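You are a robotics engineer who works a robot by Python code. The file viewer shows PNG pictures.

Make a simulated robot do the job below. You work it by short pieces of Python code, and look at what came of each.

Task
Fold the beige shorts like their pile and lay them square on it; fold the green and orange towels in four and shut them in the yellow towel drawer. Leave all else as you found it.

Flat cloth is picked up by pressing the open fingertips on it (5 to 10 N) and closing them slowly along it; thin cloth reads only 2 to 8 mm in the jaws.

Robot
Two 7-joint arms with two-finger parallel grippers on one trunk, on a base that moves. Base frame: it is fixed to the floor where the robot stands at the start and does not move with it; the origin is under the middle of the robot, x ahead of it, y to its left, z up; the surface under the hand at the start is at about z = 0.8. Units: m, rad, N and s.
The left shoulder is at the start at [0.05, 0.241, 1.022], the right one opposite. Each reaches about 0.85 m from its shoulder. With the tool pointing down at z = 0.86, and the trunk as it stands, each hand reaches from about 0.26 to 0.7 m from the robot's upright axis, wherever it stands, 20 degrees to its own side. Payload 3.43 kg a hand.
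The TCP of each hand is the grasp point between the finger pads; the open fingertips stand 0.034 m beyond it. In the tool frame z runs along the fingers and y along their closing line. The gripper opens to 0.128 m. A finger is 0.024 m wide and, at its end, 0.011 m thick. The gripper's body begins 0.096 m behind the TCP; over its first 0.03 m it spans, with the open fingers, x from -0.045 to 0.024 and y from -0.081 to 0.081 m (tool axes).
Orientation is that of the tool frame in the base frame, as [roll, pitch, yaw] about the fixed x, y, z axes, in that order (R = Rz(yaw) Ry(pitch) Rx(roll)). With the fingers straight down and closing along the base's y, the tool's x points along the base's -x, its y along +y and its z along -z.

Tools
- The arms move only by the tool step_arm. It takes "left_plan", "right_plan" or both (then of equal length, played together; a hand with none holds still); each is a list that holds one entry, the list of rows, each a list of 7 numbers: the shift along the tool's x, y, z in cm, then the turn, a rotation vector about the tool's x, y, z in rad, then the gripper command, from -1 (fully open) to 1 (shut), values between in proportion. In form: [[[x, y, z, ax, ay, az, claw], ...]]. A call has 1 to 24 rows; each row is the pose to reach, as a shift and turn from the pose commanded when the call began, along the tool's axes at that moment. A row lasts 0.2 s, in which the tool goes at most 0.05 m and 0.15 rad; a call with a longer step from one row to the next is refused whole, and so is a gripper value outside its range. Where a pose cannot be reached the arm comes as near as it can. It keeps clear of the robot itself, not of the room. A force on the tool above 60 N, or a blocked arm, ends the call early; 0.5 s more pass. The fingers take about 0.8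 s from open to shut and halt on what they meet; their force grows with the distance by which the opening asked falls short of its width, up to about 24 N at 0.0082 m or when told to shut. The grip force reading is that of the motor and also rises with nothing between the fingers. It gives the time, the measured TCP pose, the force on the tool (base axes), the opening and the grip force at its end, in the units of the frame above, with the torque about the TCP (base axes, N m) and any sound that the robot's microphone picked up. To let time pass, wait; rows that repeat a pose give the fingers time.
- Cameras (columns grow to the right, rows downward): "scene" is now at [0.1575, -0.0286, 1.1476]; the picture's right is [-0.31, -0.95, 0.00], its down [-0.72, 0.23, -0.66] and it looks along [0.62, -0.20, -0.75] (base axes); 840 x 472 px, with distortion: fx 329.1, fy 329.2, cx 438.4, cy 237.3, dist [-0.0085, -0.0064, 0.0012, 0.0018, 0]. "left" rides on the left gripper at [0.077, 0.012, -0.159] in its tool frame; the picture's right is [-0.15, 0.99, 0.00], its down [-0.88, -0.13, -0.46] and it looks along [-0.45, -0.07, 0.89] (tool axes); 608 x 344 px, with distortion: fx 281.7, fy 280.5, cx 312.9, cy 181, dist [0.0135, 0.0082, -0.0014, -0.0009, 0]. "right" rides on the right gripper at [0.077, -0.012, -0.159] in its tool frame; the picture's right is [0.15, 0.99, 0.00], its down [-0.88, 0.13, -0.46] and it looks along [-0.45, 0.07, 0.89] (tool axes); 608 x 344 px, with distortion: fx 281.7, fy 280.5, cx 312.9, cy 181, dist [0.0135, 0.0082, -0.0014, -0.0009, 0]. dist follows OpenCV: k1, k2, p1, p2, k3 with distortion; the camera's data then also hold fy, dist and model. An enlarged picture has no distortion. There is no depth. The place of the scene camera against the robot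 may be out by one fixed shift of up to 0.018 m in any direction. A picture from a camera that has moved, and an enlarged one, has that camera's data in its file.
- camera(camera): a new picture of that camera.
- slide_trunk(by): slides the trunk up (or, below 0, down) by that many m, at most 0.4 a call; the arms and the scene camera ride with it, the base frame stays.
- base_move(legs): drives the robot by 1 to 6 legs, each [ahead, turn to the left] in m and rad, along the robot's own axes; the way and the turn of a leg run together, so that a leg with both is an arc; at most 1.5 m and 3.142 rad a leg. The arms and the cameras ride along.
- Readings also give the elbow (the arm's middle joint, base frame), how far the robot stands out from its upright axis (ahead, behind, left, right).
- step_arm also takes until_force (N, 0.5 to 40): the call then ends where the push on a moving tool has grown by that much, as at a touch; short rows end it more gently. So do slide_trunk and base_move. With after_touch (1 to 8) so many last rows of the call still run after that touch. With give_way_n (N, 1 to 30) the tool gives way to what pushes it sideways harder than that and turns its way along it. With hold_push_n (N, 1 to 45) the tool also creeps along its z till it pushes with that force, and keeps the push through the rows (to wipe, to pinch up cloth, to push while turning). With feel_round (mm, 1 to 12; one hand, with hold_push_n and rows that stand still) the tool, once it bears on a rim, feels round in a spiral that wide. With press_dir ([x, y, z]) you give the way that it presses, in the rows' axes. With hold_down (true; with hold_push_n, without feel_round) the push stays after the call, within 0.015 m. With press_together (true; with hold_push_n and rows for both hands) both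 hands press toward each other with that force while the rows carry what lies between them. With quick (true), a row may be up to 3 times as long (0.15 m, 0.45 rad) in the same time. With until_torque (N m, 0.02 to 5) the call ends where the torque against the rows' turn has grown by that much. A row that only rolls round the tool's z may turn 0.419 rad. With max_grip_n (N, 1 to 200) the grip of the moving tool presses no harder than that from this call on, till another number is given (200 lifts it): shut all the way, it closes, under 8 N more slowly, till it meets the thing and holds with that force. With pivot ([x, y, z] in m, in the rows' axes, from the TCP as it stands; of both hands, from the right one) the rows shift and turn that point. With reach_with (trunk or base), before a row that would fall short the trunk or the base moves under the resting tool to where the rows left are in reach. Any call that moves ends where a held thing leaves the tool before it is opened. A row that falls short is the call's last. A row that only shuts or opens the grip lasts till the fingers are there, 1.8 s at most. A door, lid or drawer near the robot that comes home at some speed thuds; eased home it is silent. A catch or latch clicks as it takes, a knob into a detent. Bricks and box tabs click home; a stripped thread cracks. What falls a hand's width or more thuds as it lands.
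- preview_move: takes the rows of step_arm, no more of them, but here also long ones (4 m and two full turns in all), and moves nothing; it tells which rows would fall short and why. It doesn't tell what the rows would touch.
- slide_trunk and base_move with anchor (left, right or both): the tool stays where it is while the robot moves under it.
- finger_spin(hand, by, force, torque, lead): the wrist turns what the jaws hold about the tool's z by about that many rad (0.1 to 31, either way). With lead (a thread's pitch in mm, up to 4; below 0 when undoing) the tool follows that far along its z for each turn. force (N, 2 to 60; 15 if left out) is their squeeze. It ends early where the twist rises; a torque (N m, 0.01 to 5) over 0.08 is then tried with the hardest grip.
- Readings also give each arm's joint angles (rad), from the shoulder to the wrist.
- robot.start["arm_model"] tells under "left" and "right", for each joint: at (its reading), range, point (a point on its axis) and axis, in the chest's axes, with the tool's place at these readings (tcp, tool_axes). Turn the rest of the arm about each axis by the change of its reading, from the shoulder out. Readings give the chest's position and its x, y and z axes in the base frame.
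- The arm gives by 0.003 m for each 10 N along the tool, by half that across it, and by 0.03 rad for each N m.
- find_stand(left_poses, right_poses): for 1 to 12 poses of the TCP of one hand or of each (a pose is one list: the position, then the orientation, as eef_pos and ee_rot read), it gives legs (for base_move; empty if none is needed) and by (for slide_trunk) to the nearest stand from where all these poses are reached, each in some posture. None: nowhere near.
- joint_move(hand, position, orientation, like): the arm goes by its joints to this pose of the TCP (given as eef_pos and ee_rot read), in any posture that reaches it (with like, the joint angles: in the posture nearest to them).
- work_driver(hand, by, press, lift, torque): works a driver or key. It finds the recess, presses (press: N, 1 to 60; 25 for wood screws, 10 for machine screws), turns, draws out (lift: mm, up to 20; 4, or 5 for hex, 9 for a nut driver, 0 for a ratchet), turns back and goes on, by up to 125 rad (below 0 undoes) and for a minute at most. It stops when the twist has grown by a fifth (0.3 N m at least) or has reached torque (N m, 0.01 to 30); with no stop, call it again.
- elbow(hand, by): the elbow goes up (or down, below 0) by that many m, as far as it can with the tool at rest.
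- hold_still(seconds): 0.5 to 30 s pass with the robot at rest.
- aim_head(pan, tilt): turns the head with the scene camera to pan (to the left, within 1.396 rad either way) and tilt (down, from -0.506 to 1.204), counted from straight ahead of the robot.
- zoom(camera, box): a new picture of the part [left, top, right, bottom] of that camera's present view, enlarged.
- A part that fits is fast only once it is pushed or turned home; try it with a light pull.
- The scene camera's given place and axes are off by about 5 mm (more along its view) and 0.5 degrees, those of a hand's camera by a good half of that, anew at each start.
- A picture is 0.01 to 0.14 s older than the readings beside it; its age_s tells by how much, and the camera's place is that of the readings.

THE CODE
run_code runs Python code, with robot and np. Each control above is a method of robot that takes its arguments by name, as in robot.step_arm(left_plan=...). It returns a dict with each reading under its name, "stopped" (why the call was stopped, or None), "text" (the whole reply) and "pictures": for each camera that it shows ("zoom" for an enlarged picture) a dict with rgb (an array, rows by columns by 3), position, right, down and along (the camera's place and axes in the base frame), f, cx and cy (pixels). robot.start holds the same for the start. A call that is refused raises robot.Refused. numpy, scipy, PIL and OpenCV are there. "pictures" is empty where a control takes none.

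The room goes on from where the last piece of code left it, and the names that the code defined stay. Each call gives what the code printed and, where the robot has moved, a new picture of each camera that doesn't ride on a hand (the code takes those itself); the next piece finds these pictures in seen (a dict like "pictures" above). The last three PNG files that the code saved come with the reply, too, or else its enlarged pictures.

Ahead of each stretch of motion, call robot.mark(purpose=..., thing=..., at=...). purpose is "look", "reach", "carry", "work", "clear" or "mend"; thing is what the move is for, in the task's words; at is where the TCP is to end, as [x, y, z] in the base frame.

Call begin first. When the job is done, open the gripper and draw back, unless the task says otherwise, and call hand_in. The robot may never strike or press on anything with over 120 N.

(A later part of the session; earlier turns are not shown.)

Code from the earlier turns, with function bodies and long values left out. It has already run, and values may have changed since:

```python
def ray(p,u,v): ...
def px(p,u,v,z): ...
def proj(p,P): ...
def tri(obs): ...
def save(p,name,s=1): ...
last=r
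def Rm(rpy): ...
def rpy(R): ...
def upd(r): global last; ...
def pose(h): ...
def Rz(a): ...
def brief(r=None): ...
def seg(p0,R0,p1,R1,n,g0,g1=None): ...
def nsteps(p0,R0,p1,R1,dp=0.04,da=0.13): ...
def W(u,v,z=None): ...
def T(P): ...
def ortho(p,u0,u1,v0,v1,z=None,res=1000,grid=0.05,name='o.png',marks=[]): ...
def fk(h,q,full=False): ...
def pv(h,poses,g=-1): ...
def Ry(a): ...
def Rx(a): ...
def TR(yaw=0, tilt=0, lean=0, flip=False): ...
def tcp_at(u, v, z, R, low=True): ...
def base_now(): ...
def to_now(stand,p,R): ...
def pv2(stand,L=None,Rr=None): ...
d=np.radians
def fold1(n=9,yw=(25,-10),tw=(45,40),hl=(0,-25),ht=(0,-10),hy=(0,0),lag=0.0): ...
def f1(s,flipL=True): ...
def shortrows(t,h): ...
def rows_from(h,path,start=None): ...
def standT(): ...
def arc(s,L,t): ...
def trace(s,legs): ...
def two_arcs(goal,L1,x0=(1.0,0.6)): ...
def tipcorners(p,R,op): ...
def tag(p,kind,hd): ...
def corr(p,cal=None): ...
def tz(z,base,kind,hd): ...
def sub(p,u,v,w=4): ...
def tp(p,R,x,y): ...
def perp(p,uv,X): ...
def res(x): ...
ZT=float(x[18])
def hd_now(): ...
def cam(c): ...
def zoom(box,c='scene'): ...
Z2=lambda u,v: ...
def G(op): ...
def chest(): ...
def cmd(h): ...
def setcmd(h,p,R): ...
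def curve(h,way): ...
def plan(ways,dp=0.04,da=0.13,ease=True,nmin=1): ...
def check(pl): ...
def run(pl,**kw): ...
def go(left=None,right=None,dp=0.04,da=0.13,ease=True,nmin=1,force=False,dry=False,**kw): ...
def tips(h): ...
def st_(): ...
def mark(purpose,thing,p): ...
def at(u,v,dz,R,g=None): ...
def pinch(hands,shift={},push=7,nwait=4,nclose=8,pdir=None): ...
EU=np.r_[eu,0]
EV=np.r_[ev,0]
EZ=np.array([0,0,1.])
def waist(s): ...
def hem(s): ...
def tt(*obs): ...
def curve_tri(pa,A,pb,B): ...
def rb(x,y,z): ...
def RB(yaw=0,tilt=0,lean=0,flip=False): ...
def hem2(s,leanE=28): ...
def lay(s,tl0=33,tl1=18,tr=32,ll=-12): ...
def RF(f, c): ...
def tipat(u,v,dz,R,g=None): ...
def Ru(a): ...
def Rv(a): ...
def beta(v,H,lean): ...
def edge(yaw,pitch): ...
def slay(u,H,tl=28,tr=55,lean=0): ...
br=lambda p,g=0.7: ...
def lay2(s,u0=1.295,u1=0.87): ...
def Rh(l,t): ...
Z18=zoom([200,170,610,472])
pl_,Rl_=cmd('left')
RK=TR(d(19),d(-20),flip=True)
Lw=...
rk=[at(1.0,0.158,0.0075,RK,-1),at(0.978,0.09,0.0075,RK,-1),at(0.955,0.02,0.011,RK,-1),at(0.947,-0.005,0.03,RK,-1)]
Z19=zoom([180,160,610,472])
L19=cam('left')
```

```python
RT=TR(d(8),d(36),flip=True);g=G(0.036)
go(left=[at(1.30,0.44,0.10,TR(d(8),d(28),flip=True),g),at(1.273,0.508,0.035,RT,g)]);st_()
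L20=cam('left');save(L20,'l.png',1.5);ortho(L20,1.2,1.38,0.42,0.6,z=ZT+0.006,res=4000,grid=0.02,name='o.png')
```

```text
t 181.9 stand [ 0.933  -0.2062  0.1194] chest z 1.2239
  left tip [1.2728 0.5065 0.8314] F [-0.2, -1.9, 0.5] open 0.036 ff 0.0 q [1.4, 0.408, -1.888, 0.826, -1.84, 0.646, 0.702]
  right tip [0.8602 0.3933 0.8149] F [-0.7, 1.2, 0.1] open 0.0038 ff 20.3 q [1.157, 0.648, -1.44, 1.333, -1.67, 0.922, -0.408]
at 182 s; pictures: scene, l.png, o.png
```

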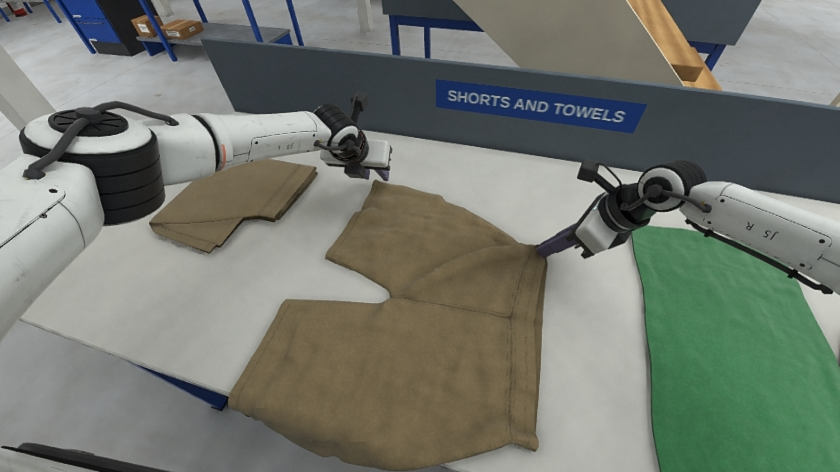

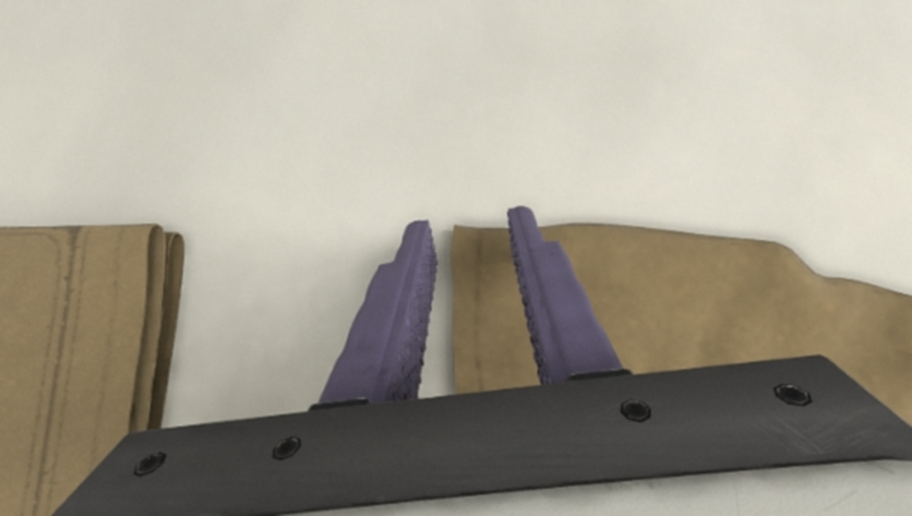

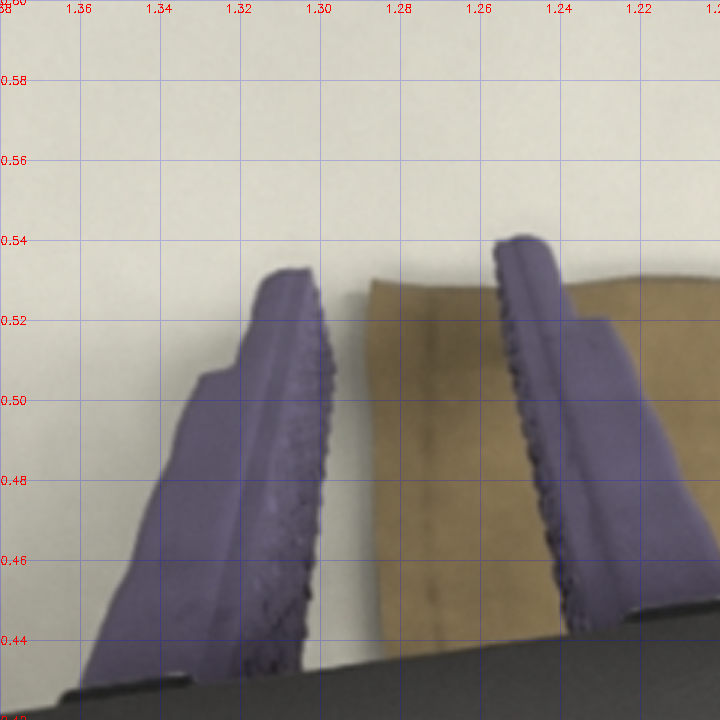

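```python
go(left=[at(1.264,0.511,0.009,RT,g)],dp=0.014)
pinch(['left'],push=6,nwait=4,nclose=5,pdir=[0,0,-1]);st_()
RR_=TR(d(65),d(28),flip=True)
Lw=[at(1.272,0.505,0.05,RT,1),at(1.28,0.45,0.15,TR(d(5),d(30),flip=True),1)]
Rw=[at(0.86,0.39,0.04,RR_,1),at(0.862,0.358,0.08,TR(d(68),d(28),flip=True),1)]
mark('work','beige shorts',Lw[-1][0])
go(Lw,Rw,dp=0.02);st_()
save(cam('left'),'l.png',1.5);save(cam('right'),'r.png',1.5)
```

```text
t 186.8 stand [ 0.933  -0.2062  0.1194] chest z 1.2239
  left tip [1.2641 0.5107 0.8031] F [-0.8, -0.3, 6.0] open 0.0025 ff 21.1 q [1.333, 0.346, -1.885, 0.724, -1.852, 0.586, 0.696]
  right tip [0.8599 0.3929 0.8152] F [-0.5, 1.3, 0.0] open 0.0038 ff 20.3 q [1.157, 0.648, -1.44, 1.333, -1.67, 0.92, -0.407]
t 189.6 stand [ 0.933  -0.2062  0.1194] chest z 1.2239
  left tip [1.2802 0.4504 0.9461] F [0.9, -2.2, -0.5] open 0.0025 ff 20.9 q [1.646, 0.641, -1.831, 1.216, -1.747, 0.963, 0.646]
  right tip [0.8625 0.3587 0.8802] F [-1.7, 1.3, 0.0] open 0.0038 ff 20.7 q [1.241, 0.761, -1.414, 1.585, -1.674, 1.026, -0.293]
at 190 s; pictures: scene, l.png, r.png
```

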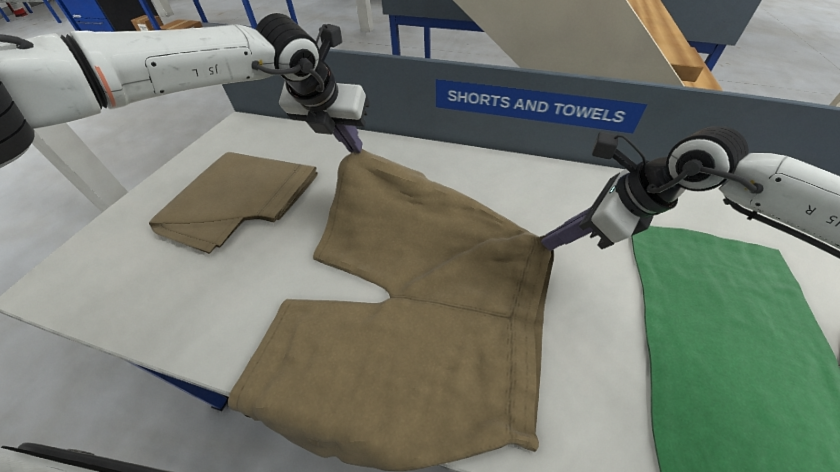

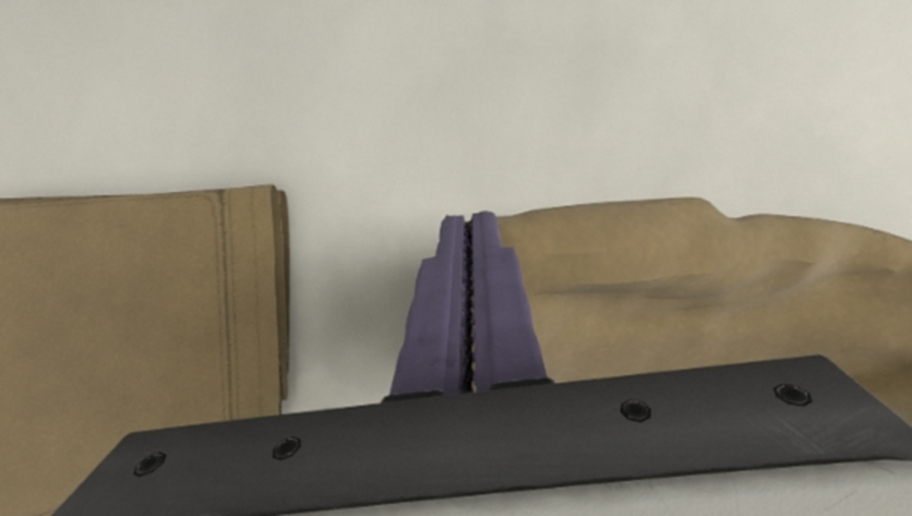

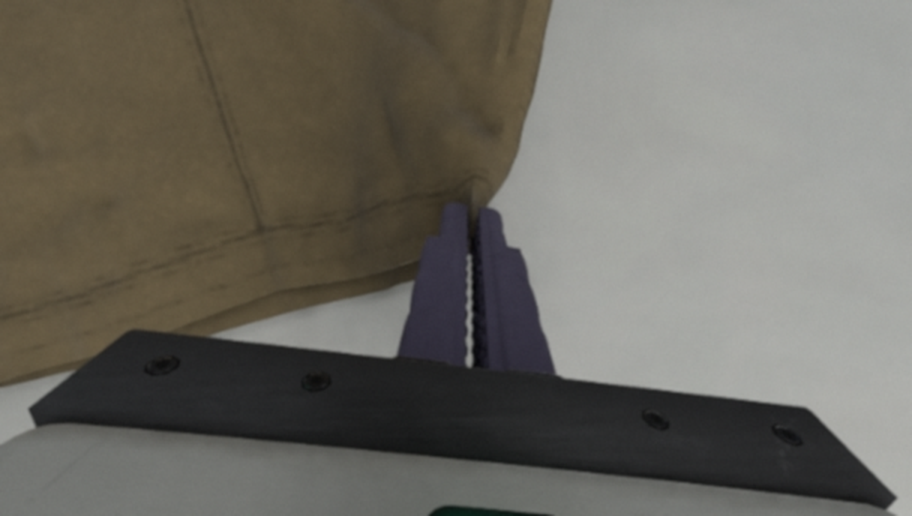

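```python
mark('work','beige shorts',at(1.275,-0.05,0.0,RT)[0])
r=upd(robot.base_move(legs=[[-0.225,0.04]]));print(r['stopped']);st_()
Lw=[at(1.28,0.10,0.165,TR(d(5),d(38),flip=True),1),at(1.278,0.0,0.10,TR(d(5),d(46),flip=True),1),at(1.275,-0.05,0.025,TR(d(5),d(52),flip=True),1)]
Rw=[at(0.862,0.12,0.07,TR(d(65),d(30),flip=True),1),at(0.861,0.10,0.045,TR(d(60),d(33),flip=True),1),at(0.86,0.088,0.018,TR(d(55),d(36),flip=True),1)]
go(Lw,Rw,dp=0.022);st_()
save(cam('left'),'l.png',1.5);save(cam('right'),'r.png',1.5);Z21=zoom([300,140,640,380]);save(br(Z21,0.85),'z.png',1.5)
```

```text
None
t 191.9 stand [ 0.9008 -0.4299  0.1534] chest z 1.2239
  left tip [1.2739 0.2152 0.9459] F [-0.3, -1.8, 0.1] open 0.0025 ff 20.1 q [1.646, 0.641, -1.831, 1.216, -1.747, 0.963, 0.646]
  right tip [0.8531 0.1391 0.8801] F [-0.8, 1.8, -1.4] open 0.0038 ff 20.6 q [1.241, 0.761, -1.414, 1.585, -1.674, 1.026, -0.293]
t 197.9 stand [ 0.9008 -0.4302  0.1534] chest z 1.2237
  left tip [ 1.276  -0.0518  0.8245] F [0.0, -3.0, 0.8] open 0.0025 ff 20.6 q [-0.508, 0.49, 0.089, 2.264, -2.861, 0.843, 0.237]
  right tip [0.862  0.0887 0.8186] F [-1.1, 1.9, 0.5] open 0.0038 ff 20.8 q [1.002, 0.871, -1.452, 1.871, -2.204, 0.766, 0.309]
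at 198 s; pictures: scene, l.png, r.png, z.png
```

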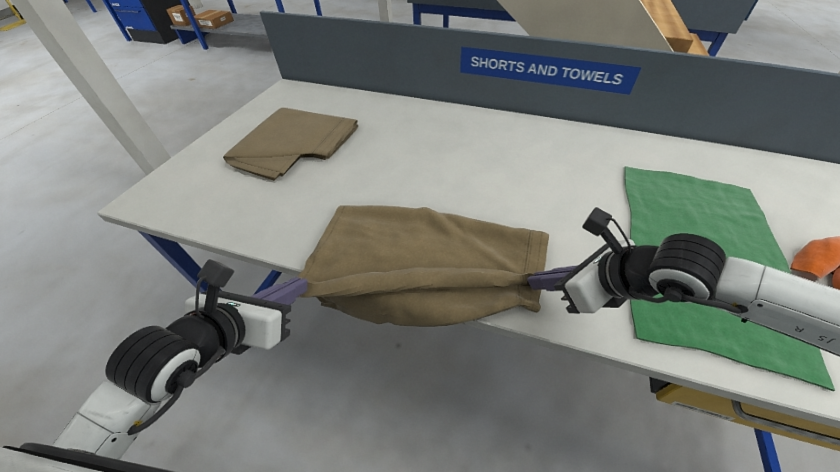

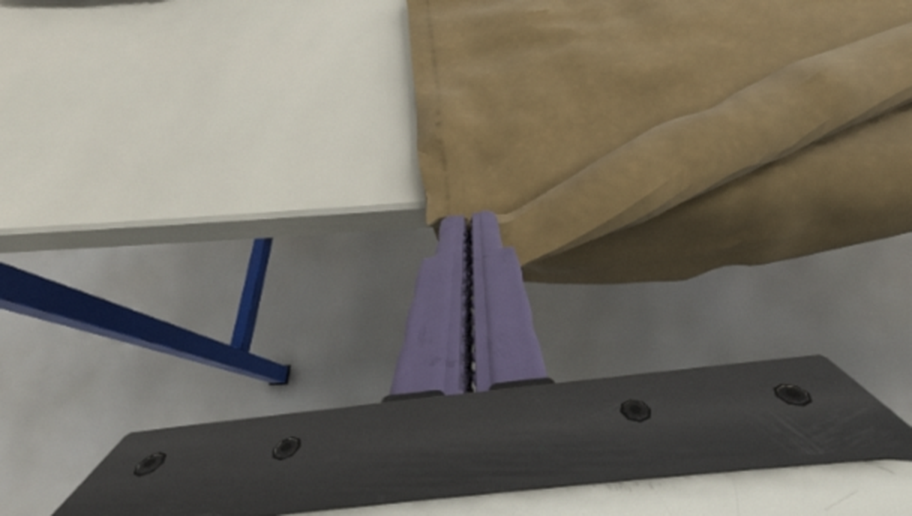

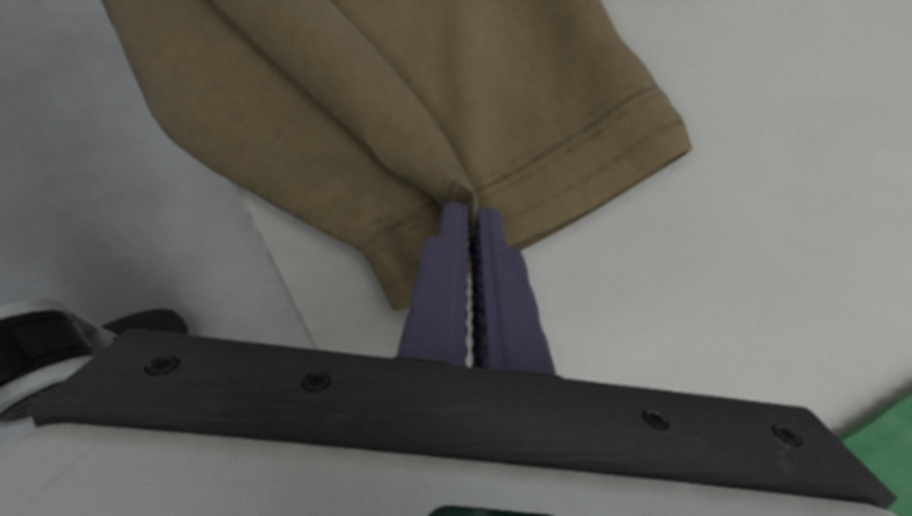

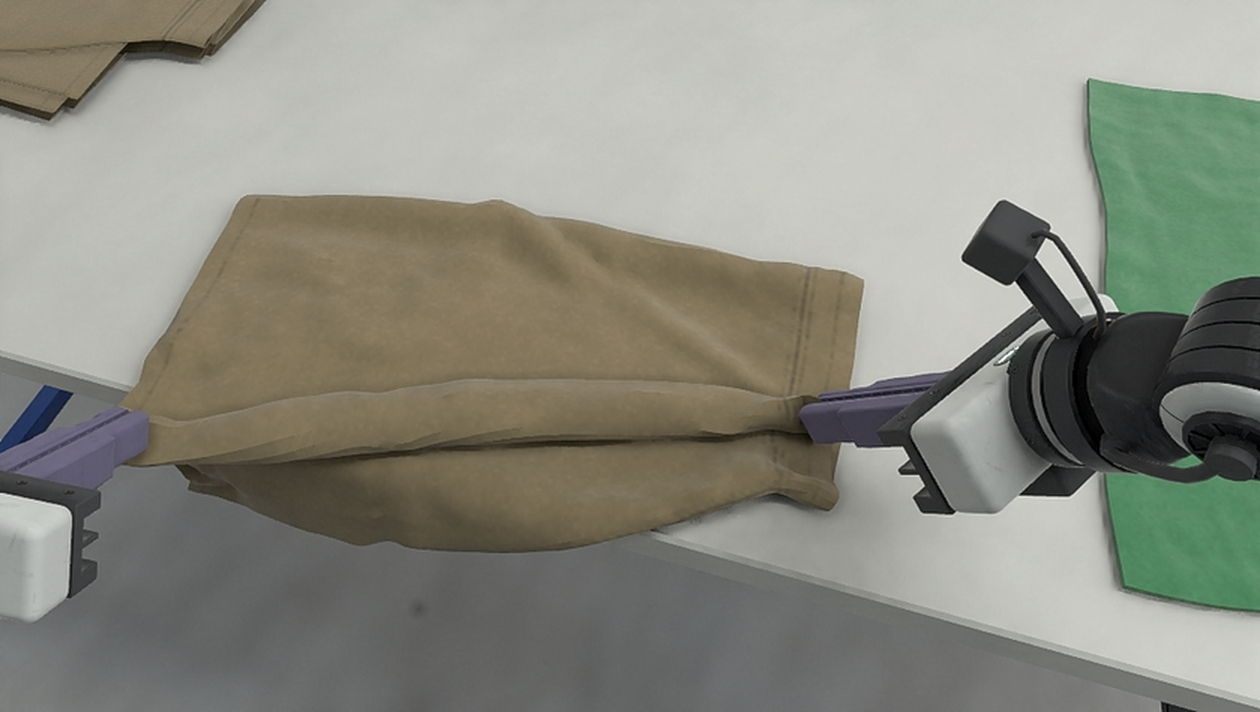

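```python
ortho(Z21,0.78,1.42,-0.12,0.32,z=ZT+0.01,res=1800,name='o.png')
```

```text
at 198 s; pictures: o.png
```

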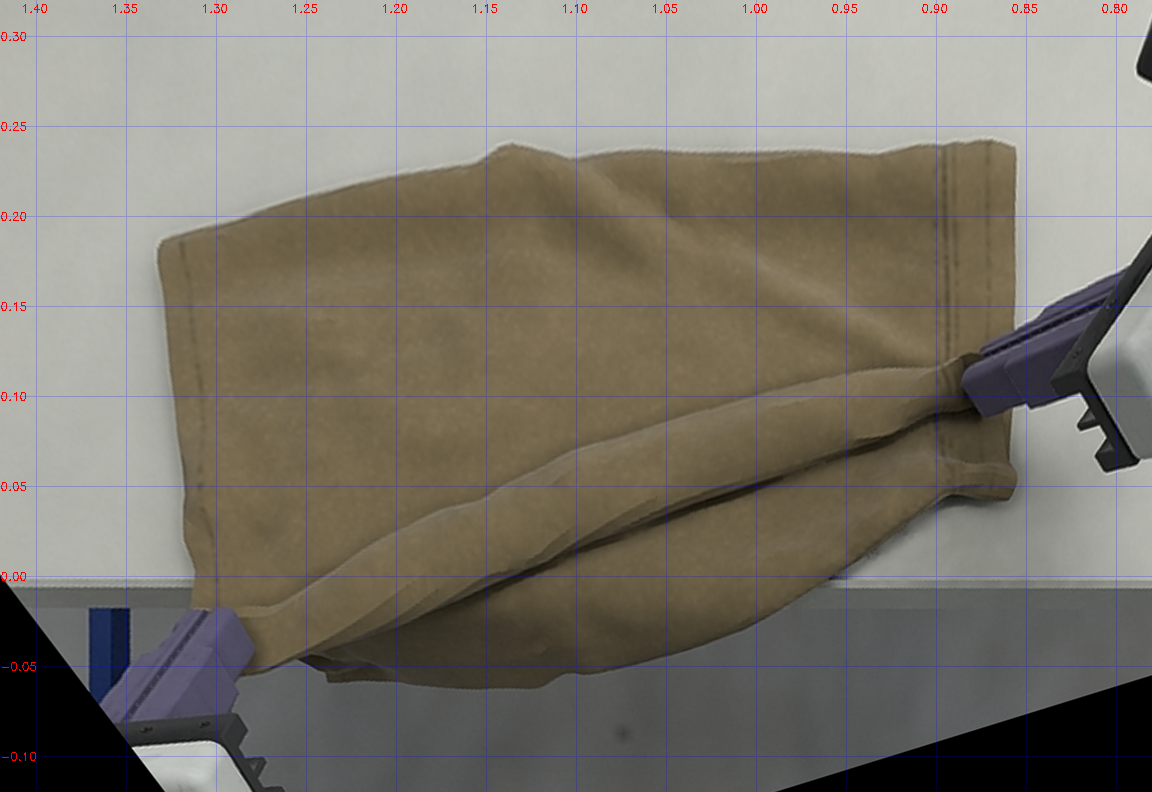

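```python
Rl=TR(d(5),d(80),flip=True);pr_,Rr_=cmd('right')
RK=TR(d(18),d(0),flip=True)
mark('work','beige shorts',tipat(1.272,-0.05,-0.02,Rl)[0])
go(left=[tipat(1.272,-0.052,-0.018,Rl,1)],dp=0.015)
Lw=[tipat(1.272,-0.066,-0.022,Rl,G(0.05)),tipat(1.29,-0.09,0.03,TR(d(5),d(65),flip=True),G(0.05))]
Rw=[at(0.858,0.072,0.022,Rr_,G(0.05)),at(0.855,0.07,0.07,Rr_,G(0.05))]
mark('clear','beige shorts',Rw[-1][0])
go(Lw,Rw,dp=0.02)
Lw=[tipat(1.33,0.02,0.13,TR(d(5),d(45),flip=True),G(0.05)),tipat(1.36,0.12,0.16,TR(d(0),d(30),flip=True),G(0.05))]
Rw=[at(0.93,0.11,0.085,TR(d(35),d(15),flip=True),-1),at(1.02,0.125,0.04,RK,-1)]
mark('mend','beige shorts',Rw[-1][0])
go(Lw,Rw);st_()
R22=cam('right');save(R22,'r.png',1.5);Z22=zoom([260,140,640,380]);save(br(Z22,0.85),'z.png',1.5);ortho(R22,0.78,1.42,-0.12,0.32,z=ZT+0.012,res=1800,name='o.png')
```

```text
t 203.5 stand [ 0.9007 -0.4303  0.1534] chest z 1.2242
  left tip [1.3606 0.1084 0.9522] F [-0.9, -2.4, 0.1] open 0.05 ff 0.1 q [0.677, 0.614, -0.152, 1.585, -2.442, 1.655, 0.009]
  right tip [1.0222 0.1253 0.8405] F [0.0, 0.7, 0.9] open 0.1273 ff 0.0 q [1.304, -0.19, -1.415, 0.595, -1.888, 1.461, 0.623]
at 204 s; pictures: scene, r.png, z.png, o.png
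```

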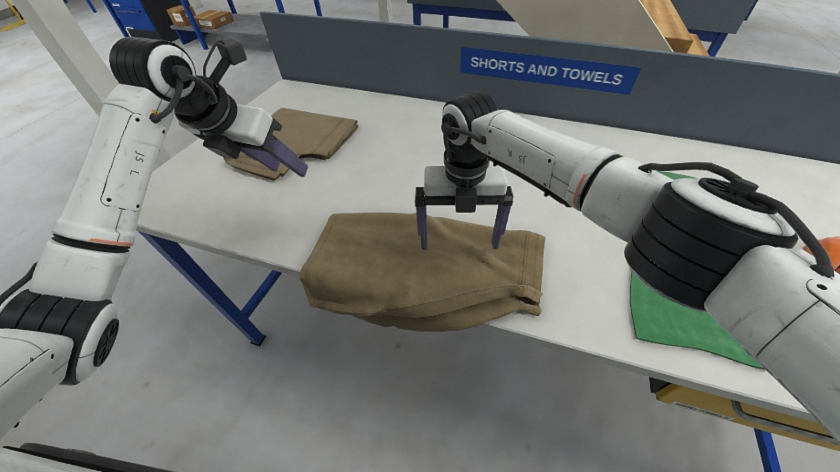

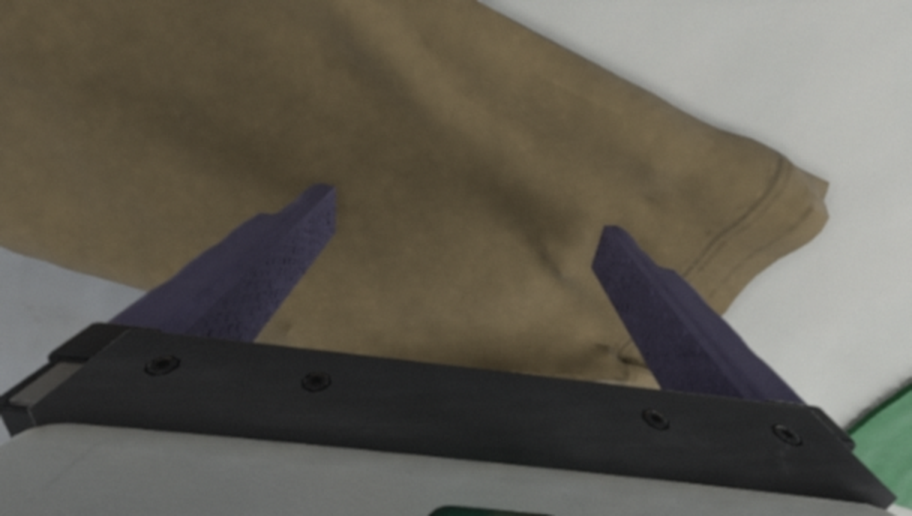

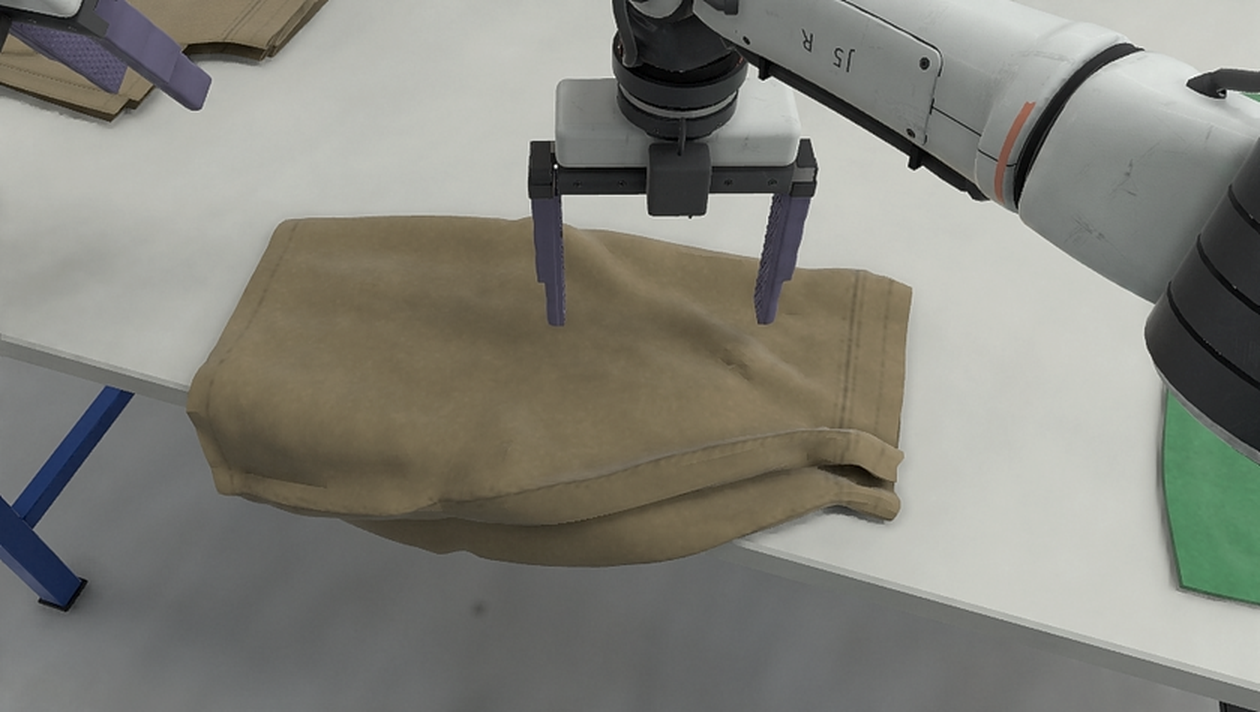

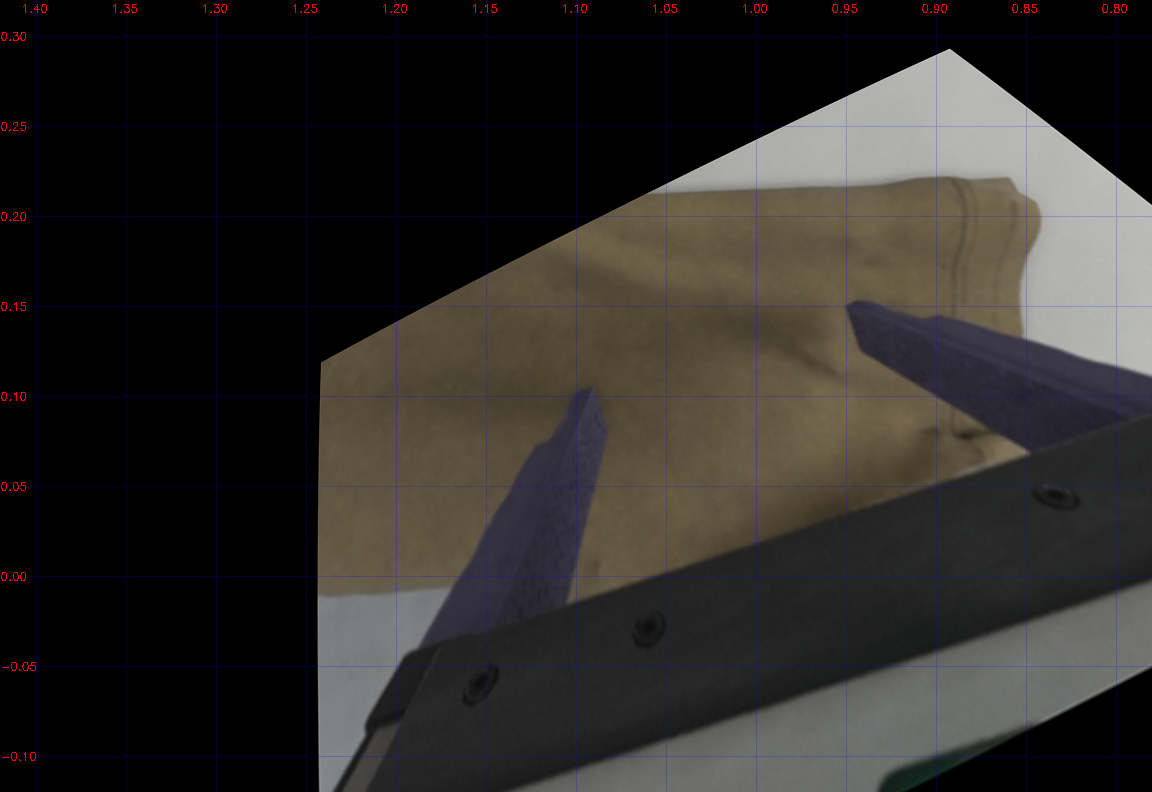

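```python
Z23=zoom([260,140,640,380]);ortho(Z23,0.78,1.42,-0.14,0.30,z=ZT+0.012,res=1800,name='o.png')
L22=cam('left');save(L22,'l.png',1.5)
```

```text
at 204 s; pictures: o.png, l.png
```

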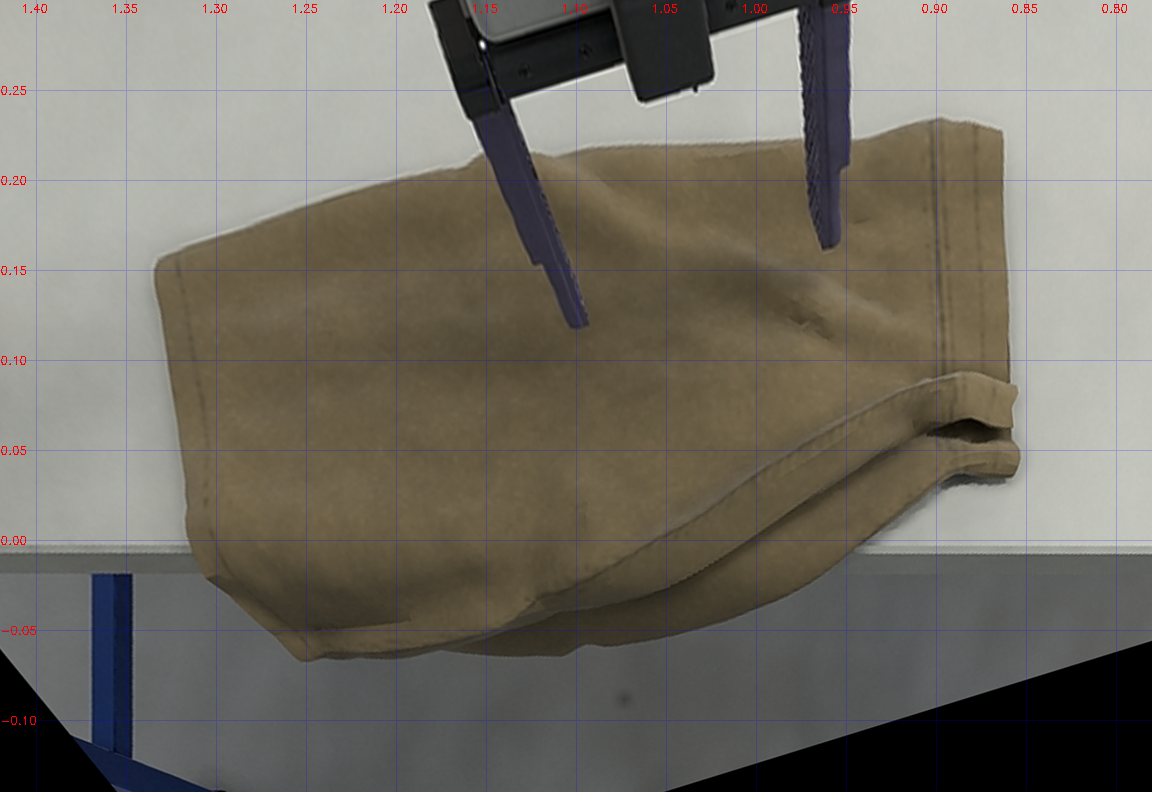

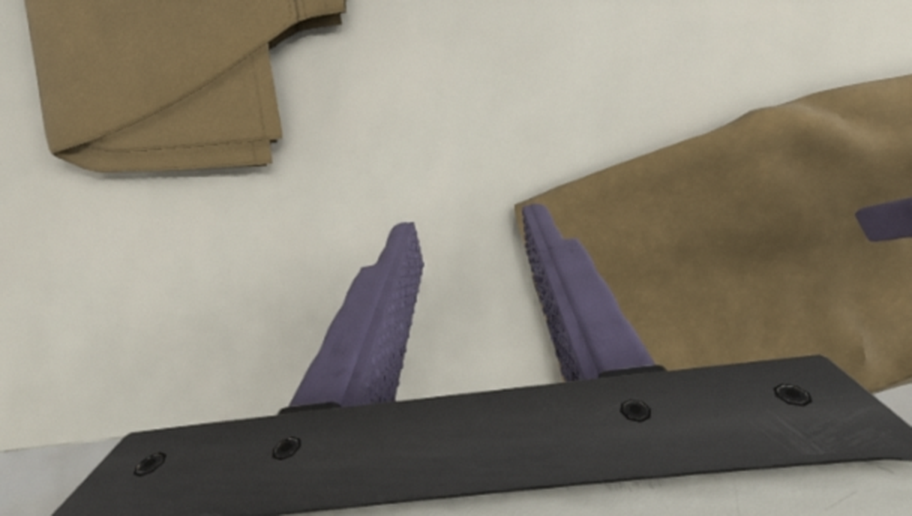

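```python
RK=TR(d(30),0,flip=True)
rk=[at(0.975,0.092,0.03,RK,-1),at(0.968,0.084,0.0125,RK,-1),at(0.95,0.05,0.013,RK,-1),at(0.932,0.015,0.02,RK,-1),at(0.92,-0.01,0.05,RK,-1)]
mark('mend','beige shorts',rk[-1][0])
go(right=rk,dp=0.014);st_()
Z24=zoom([260,140,640,380]);save(br(Z24,0.85),'z.png',1.5);save(cam('right'),'r.png',1.5)
```

```text
t 207.0 stand [ 0.9008 -0.4302  0.1534] chest z 1.2242
  left tip [1.3607 0.1085 0.9521] F [-0.6, -2.6, 0.0] open 0.05 ff 0.1 q [0.675, 0.614, -0.152, 1.587, -2.442, 1.653, 0.009]
  right tip [ 0.9222 -0.0094  0.8497] F [-0.6, -0.3, 1.4] open 0.1273 ff 0.0 q [1.206, 0.36, -1.466, 1.714, -1.911, 1.588, 0.965]
at 207 s; pictures: scene, z.png, r.png
```

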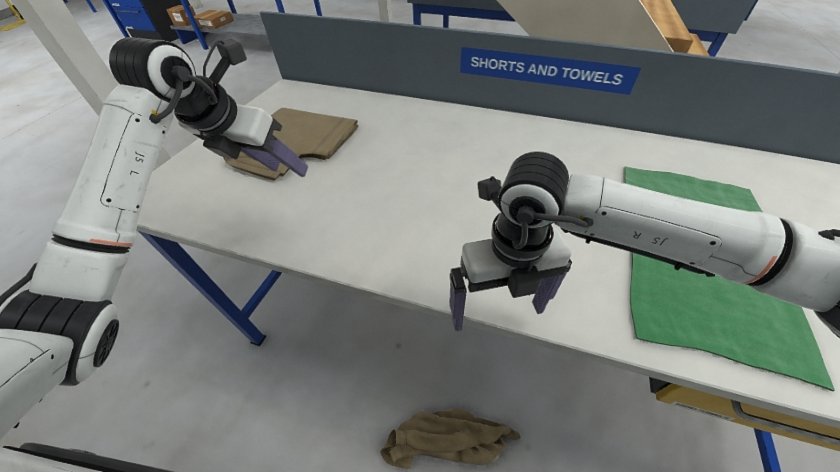

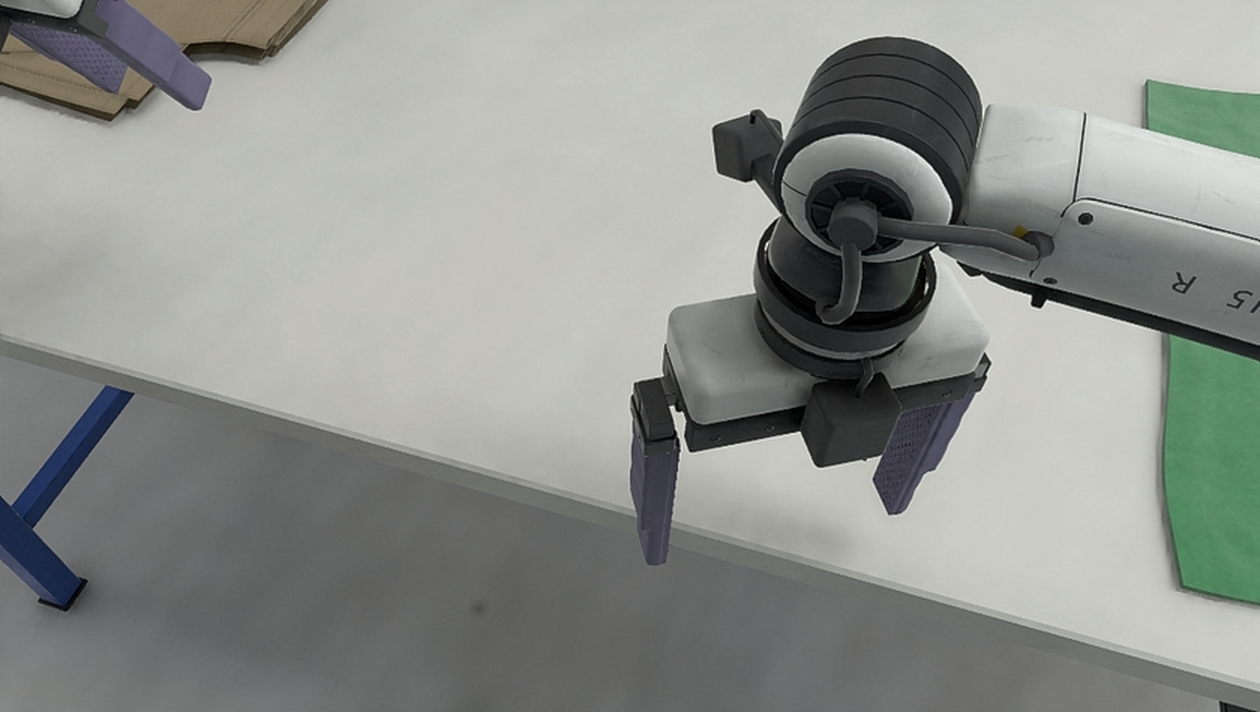

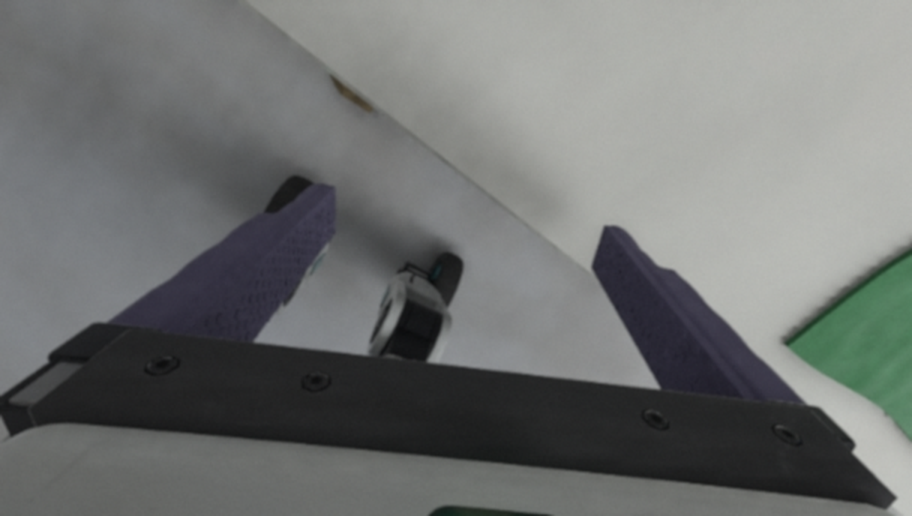

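```python
print(last['text'])
ZF=zoom([360,390,540,472]);save(br(ZF,0.7),'z.png',1.5)
ortho(ZF,0.8,1.45,-0.3,0.3,z=0.02,res=1600,name='o.png')
for y in [-0.3,-0.38,-0.45]:
  for x in [0.1,0.2,0.28]:
    p=rb(x,y,0.06);R=RB(0,0,flip=True)
    r=robot.find_stand(right_poses=[[*map(float,p),*map(float,rpy(R))]]);print(x,y,r.get('legs'),r.get('by'),r['text'][:200])
```

```text
t: 207.0
left_eef_pos: [0.9888, 0.7854, 0.9876]
left_ee_rot: [-3.14, -0.513, -0.384]
left_ft_force: [-0.6, -2.6, 0.0]
left_ft_torque: [0.34, -0.2, 0.31]
left_opening: 0.05
left_finger_force: 0.1
left_joint angles: [0.675, 0.614, -0.152, 1.587, -2.442, 1.653, 0.009]
left_elbow: [0.639, 0.915, 1.037]
right_eef_pos: [0.7192, 0.4221, 0.8837]
right_ee_rot: [-3.14, -0.002, 0.134]
right_ft_force: [-0.6, -0.3, 1.4]
right_ft_torque: [0.12, -0.11, -0.14]
right_opening: 0.1273
right_finger_force: 0.0
right_joint angles: [1.206, 0.36, -1.466, 1.714, -1.911, 1.588, 0.965]
right_elbow: [0.566, 0.163, 1.12]
right joints allow a turn about the tool's z of: [2.269, -4.014]
trunk travel left (down, up): [-0.395, 0.006]
robot x, y, heading: [0.3216, 0.5621, -0.236]
stands out: [0.63, 0.28, 0.48, 0.39]
chest position: [0.3233, 0.5611, 1.2242]
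chest axes: [[0.9728, -0.2316, 0.0], [0.2316, 0.9728, 0.0], [0.0, 0.0, 1.0]]
head pan, tilt: [0.152, 0.85]
0.1 -0.3 None None legs: None
by: None
0.2 -0.3 None None legs: None
by: None
0.28 -0.3 None None legs: None
by: None
0.1 -0.38 None None legs: None
by: None
0.2 -0.38 None None legs: None
by: None
0.28 -0.38 None None legs: None
by: None
0.1 -0.45 None None legs: None
by: None
0.2 -0.45 None None legs: None
by: None
0.28 -0.45 None None legs: None
by: None
at 208 s; pictures: scene, z.png, o.png
```

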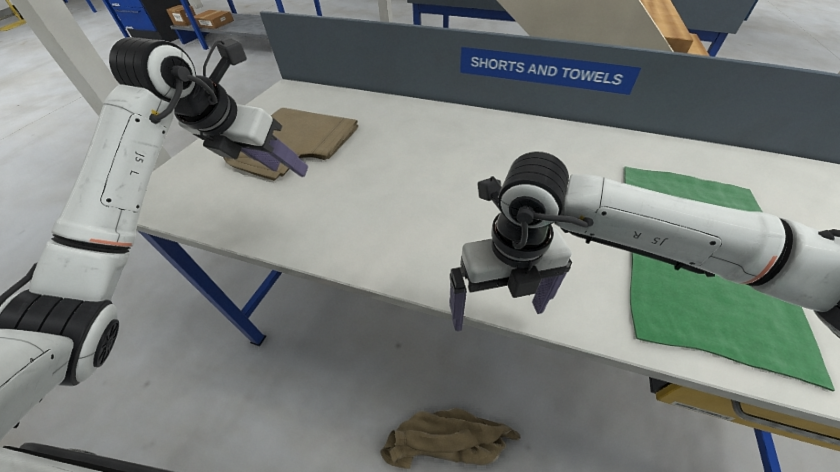

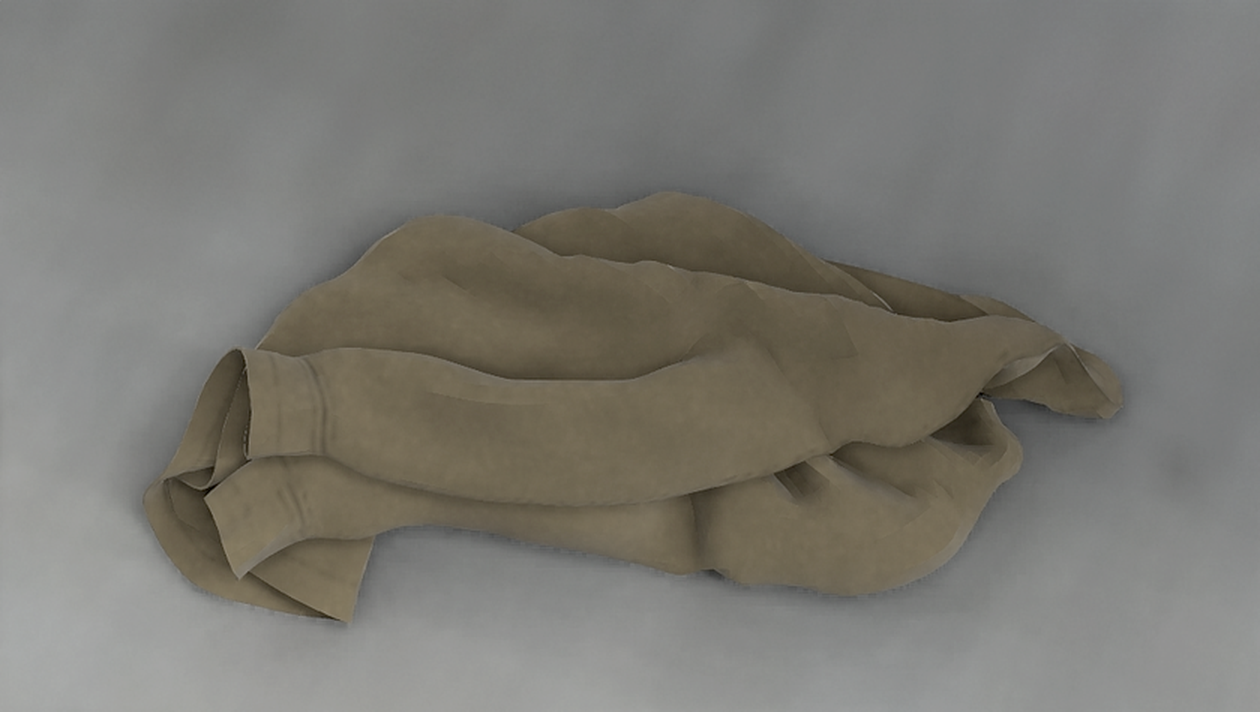

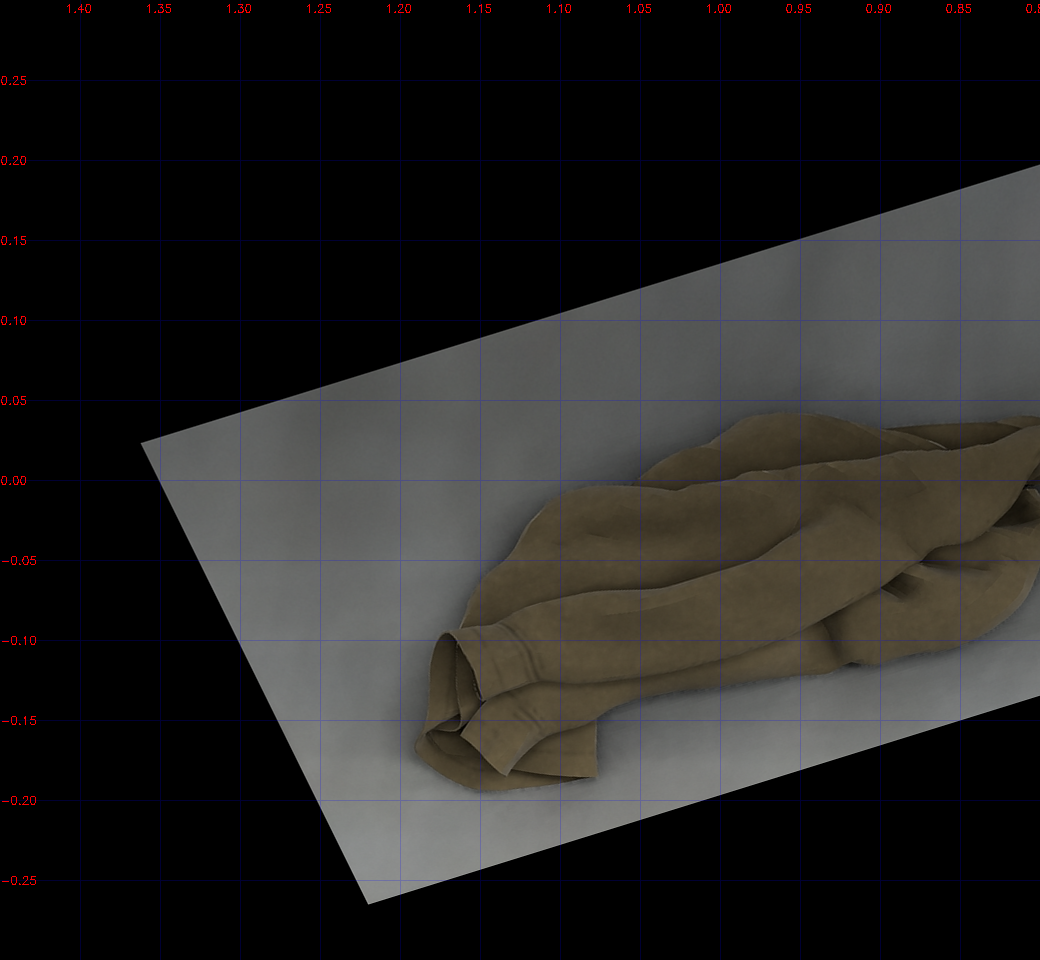

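```python
for z in [0.06,0.1,0.15,0.2,0.3,0.4]:
  for nm,R in [('flip',RB(0,0,flip=True)),('def',RB(0,0)),('t15',RB(0,d(15),flip=True)),('y90',RB(d(90),0))]:
    p=rb(0.2,-0.38,z)
    r=robot.find_stand(right_poses=[[*map(float,p),*map(float,rpy(R))]]);print(z,nm,r.get('legs'),r.get('by'))
R=RB(0,0,flip=True)
print(pv('right',[(rb(0.35,-0.4,0.9),R),(rb(0.22,-0.38,0.7),R),(rb(0.2,-0.38,0.455),R)]))
print(pv('right',[(rb(0.35,-0.4,0.9),R),(rb(0.22,-0.38,0.7),R),(rb(0.2,-0.38,0.06),R)]))
```

```text
0.06 flip None None
0.06 def None None
0.06 t15 None None
0.06 y90 None None
0.1 flip None None
0.1 def None None
0.1 t15 None None
0.1 y90 None None
0.15 flip [[0.0, -1.571], [0.075, 0.0], [0.0, 1.571]] -0.3
0.15 def [[0.0, -1.571], [0.075, 0.0], [0.0, 1.571]] -0.3
0.15 t15 [] -0.3
0.15 y90 [[0.0, -1.571], [0.075, 0.0], [0.0, 1.571]] -0.3
0.2 flip [[0.0, -1.571], [0.075, 0.0], [0.0, 1.833]] -0.3
0.2 def [[0.0, -1.571], [0.075, 0.0], [0.0, 1.833]] -0.3
0.2 t15 [] -0.3
0.2 y90 [[0.0, -1.571], [0.075, 0.0], [0.0, 1.833]] -0.3
0.3 flip [] -0.3
0.3 def [] -0.3
0.3 t15 [] -0.3
0.3 y90 [] -0.3
0.4 flip [] -0.2
0.4 def [] -0.2
0.4 t15 [] -0.2
0.4 y90 [] -0.2
every row is in reach
right hand would fall short: row 3 (row 3: the arm is stretched; short by 0.354 m and 0.0 rad; no clear posture reaches the last pose from here; with reach_with the robot looks for a place from which the rows are in reach)
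at 208 s; pictures: scene
```

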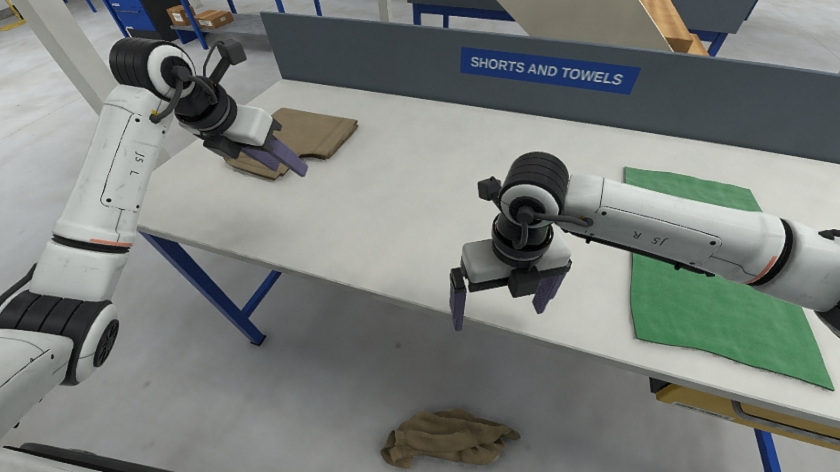

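```python
R25=cam('right')
def RBF(P):
    b,h=base_now();return Rz(-h)@(np.array(P)-b)
for uv in [(297,178),(450,253),(450,300),(270,210)]: print(RBF(px(R25,uv[0]/1.5,uv[1]/1.5,0.09)))
for uv in [(248,458),(242,350),(240,578),(205,495),(350,622),(328,452)]: print(uv,T(px(ZF,uv[0]/1.5,uv[1]/1.5,0.04)),RBF(px(ZF,uv[0]/1.5,uv[1]/1.5,0.04)))
for yaw in [0,-45,-90,45]:
  for tilt in [0,15]:
    R=RB(d(yaw),d(tilt),flip=True)
    print(yaw,tilt,pv('left',[(rb(0.3,0.36,0.85),R),(rb(0.28,0.26,0.65),R),(rb(0.29,0.2,0.45),R)])[:260])
```

```text
[0.0733 0.2086 0.09  ]
[ 0.0792 -0.181   0.09  ]
[-0.0407 -0.2456  0.09  ]
[-0.0311  0.2383  0.09  ]
(248, 458) [ 1.145  -0.1396  0.04  ] [0.3246 0.197  0.04  ]
(242, 350) [ 1.1654 -0.0978  0.04  ] [0.369  0.2107 0.04  ]
(240, 578) [ 1.1303 -0.1855  0.04  ] [0.2769 0.1894 0.04  ]
(205, 495) [ 1.159  -0.1598  0.04  ] [0.3067 0.2139 0.04  ]
(350, 622) [ 1.0748 -0.1861  0.04  ] [0.2679 0.1347 0.04  ]
(328, 452) [ 1.1089 -0.1257  0.04  ] [0.3327 0.1591 0.04  ]
0 0 every row is in reach
0 15 left hand would fall short: row 2, 3 (row 2: joint 5 at its end (1 is at the shoulder); short by 0.012 m and 0.017 rad; another posture of the arm reaches the last pose; with reach_with the robot looks for a place from which the rows are in reach)
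-45 0 every row is in reach
-45 15 every row is in reach
-90 0 every row is in reach
-90 15 every row is in reach
45 0 every row is in reach
45 15 every row is in reach
at 208 s; pictures: scene
```

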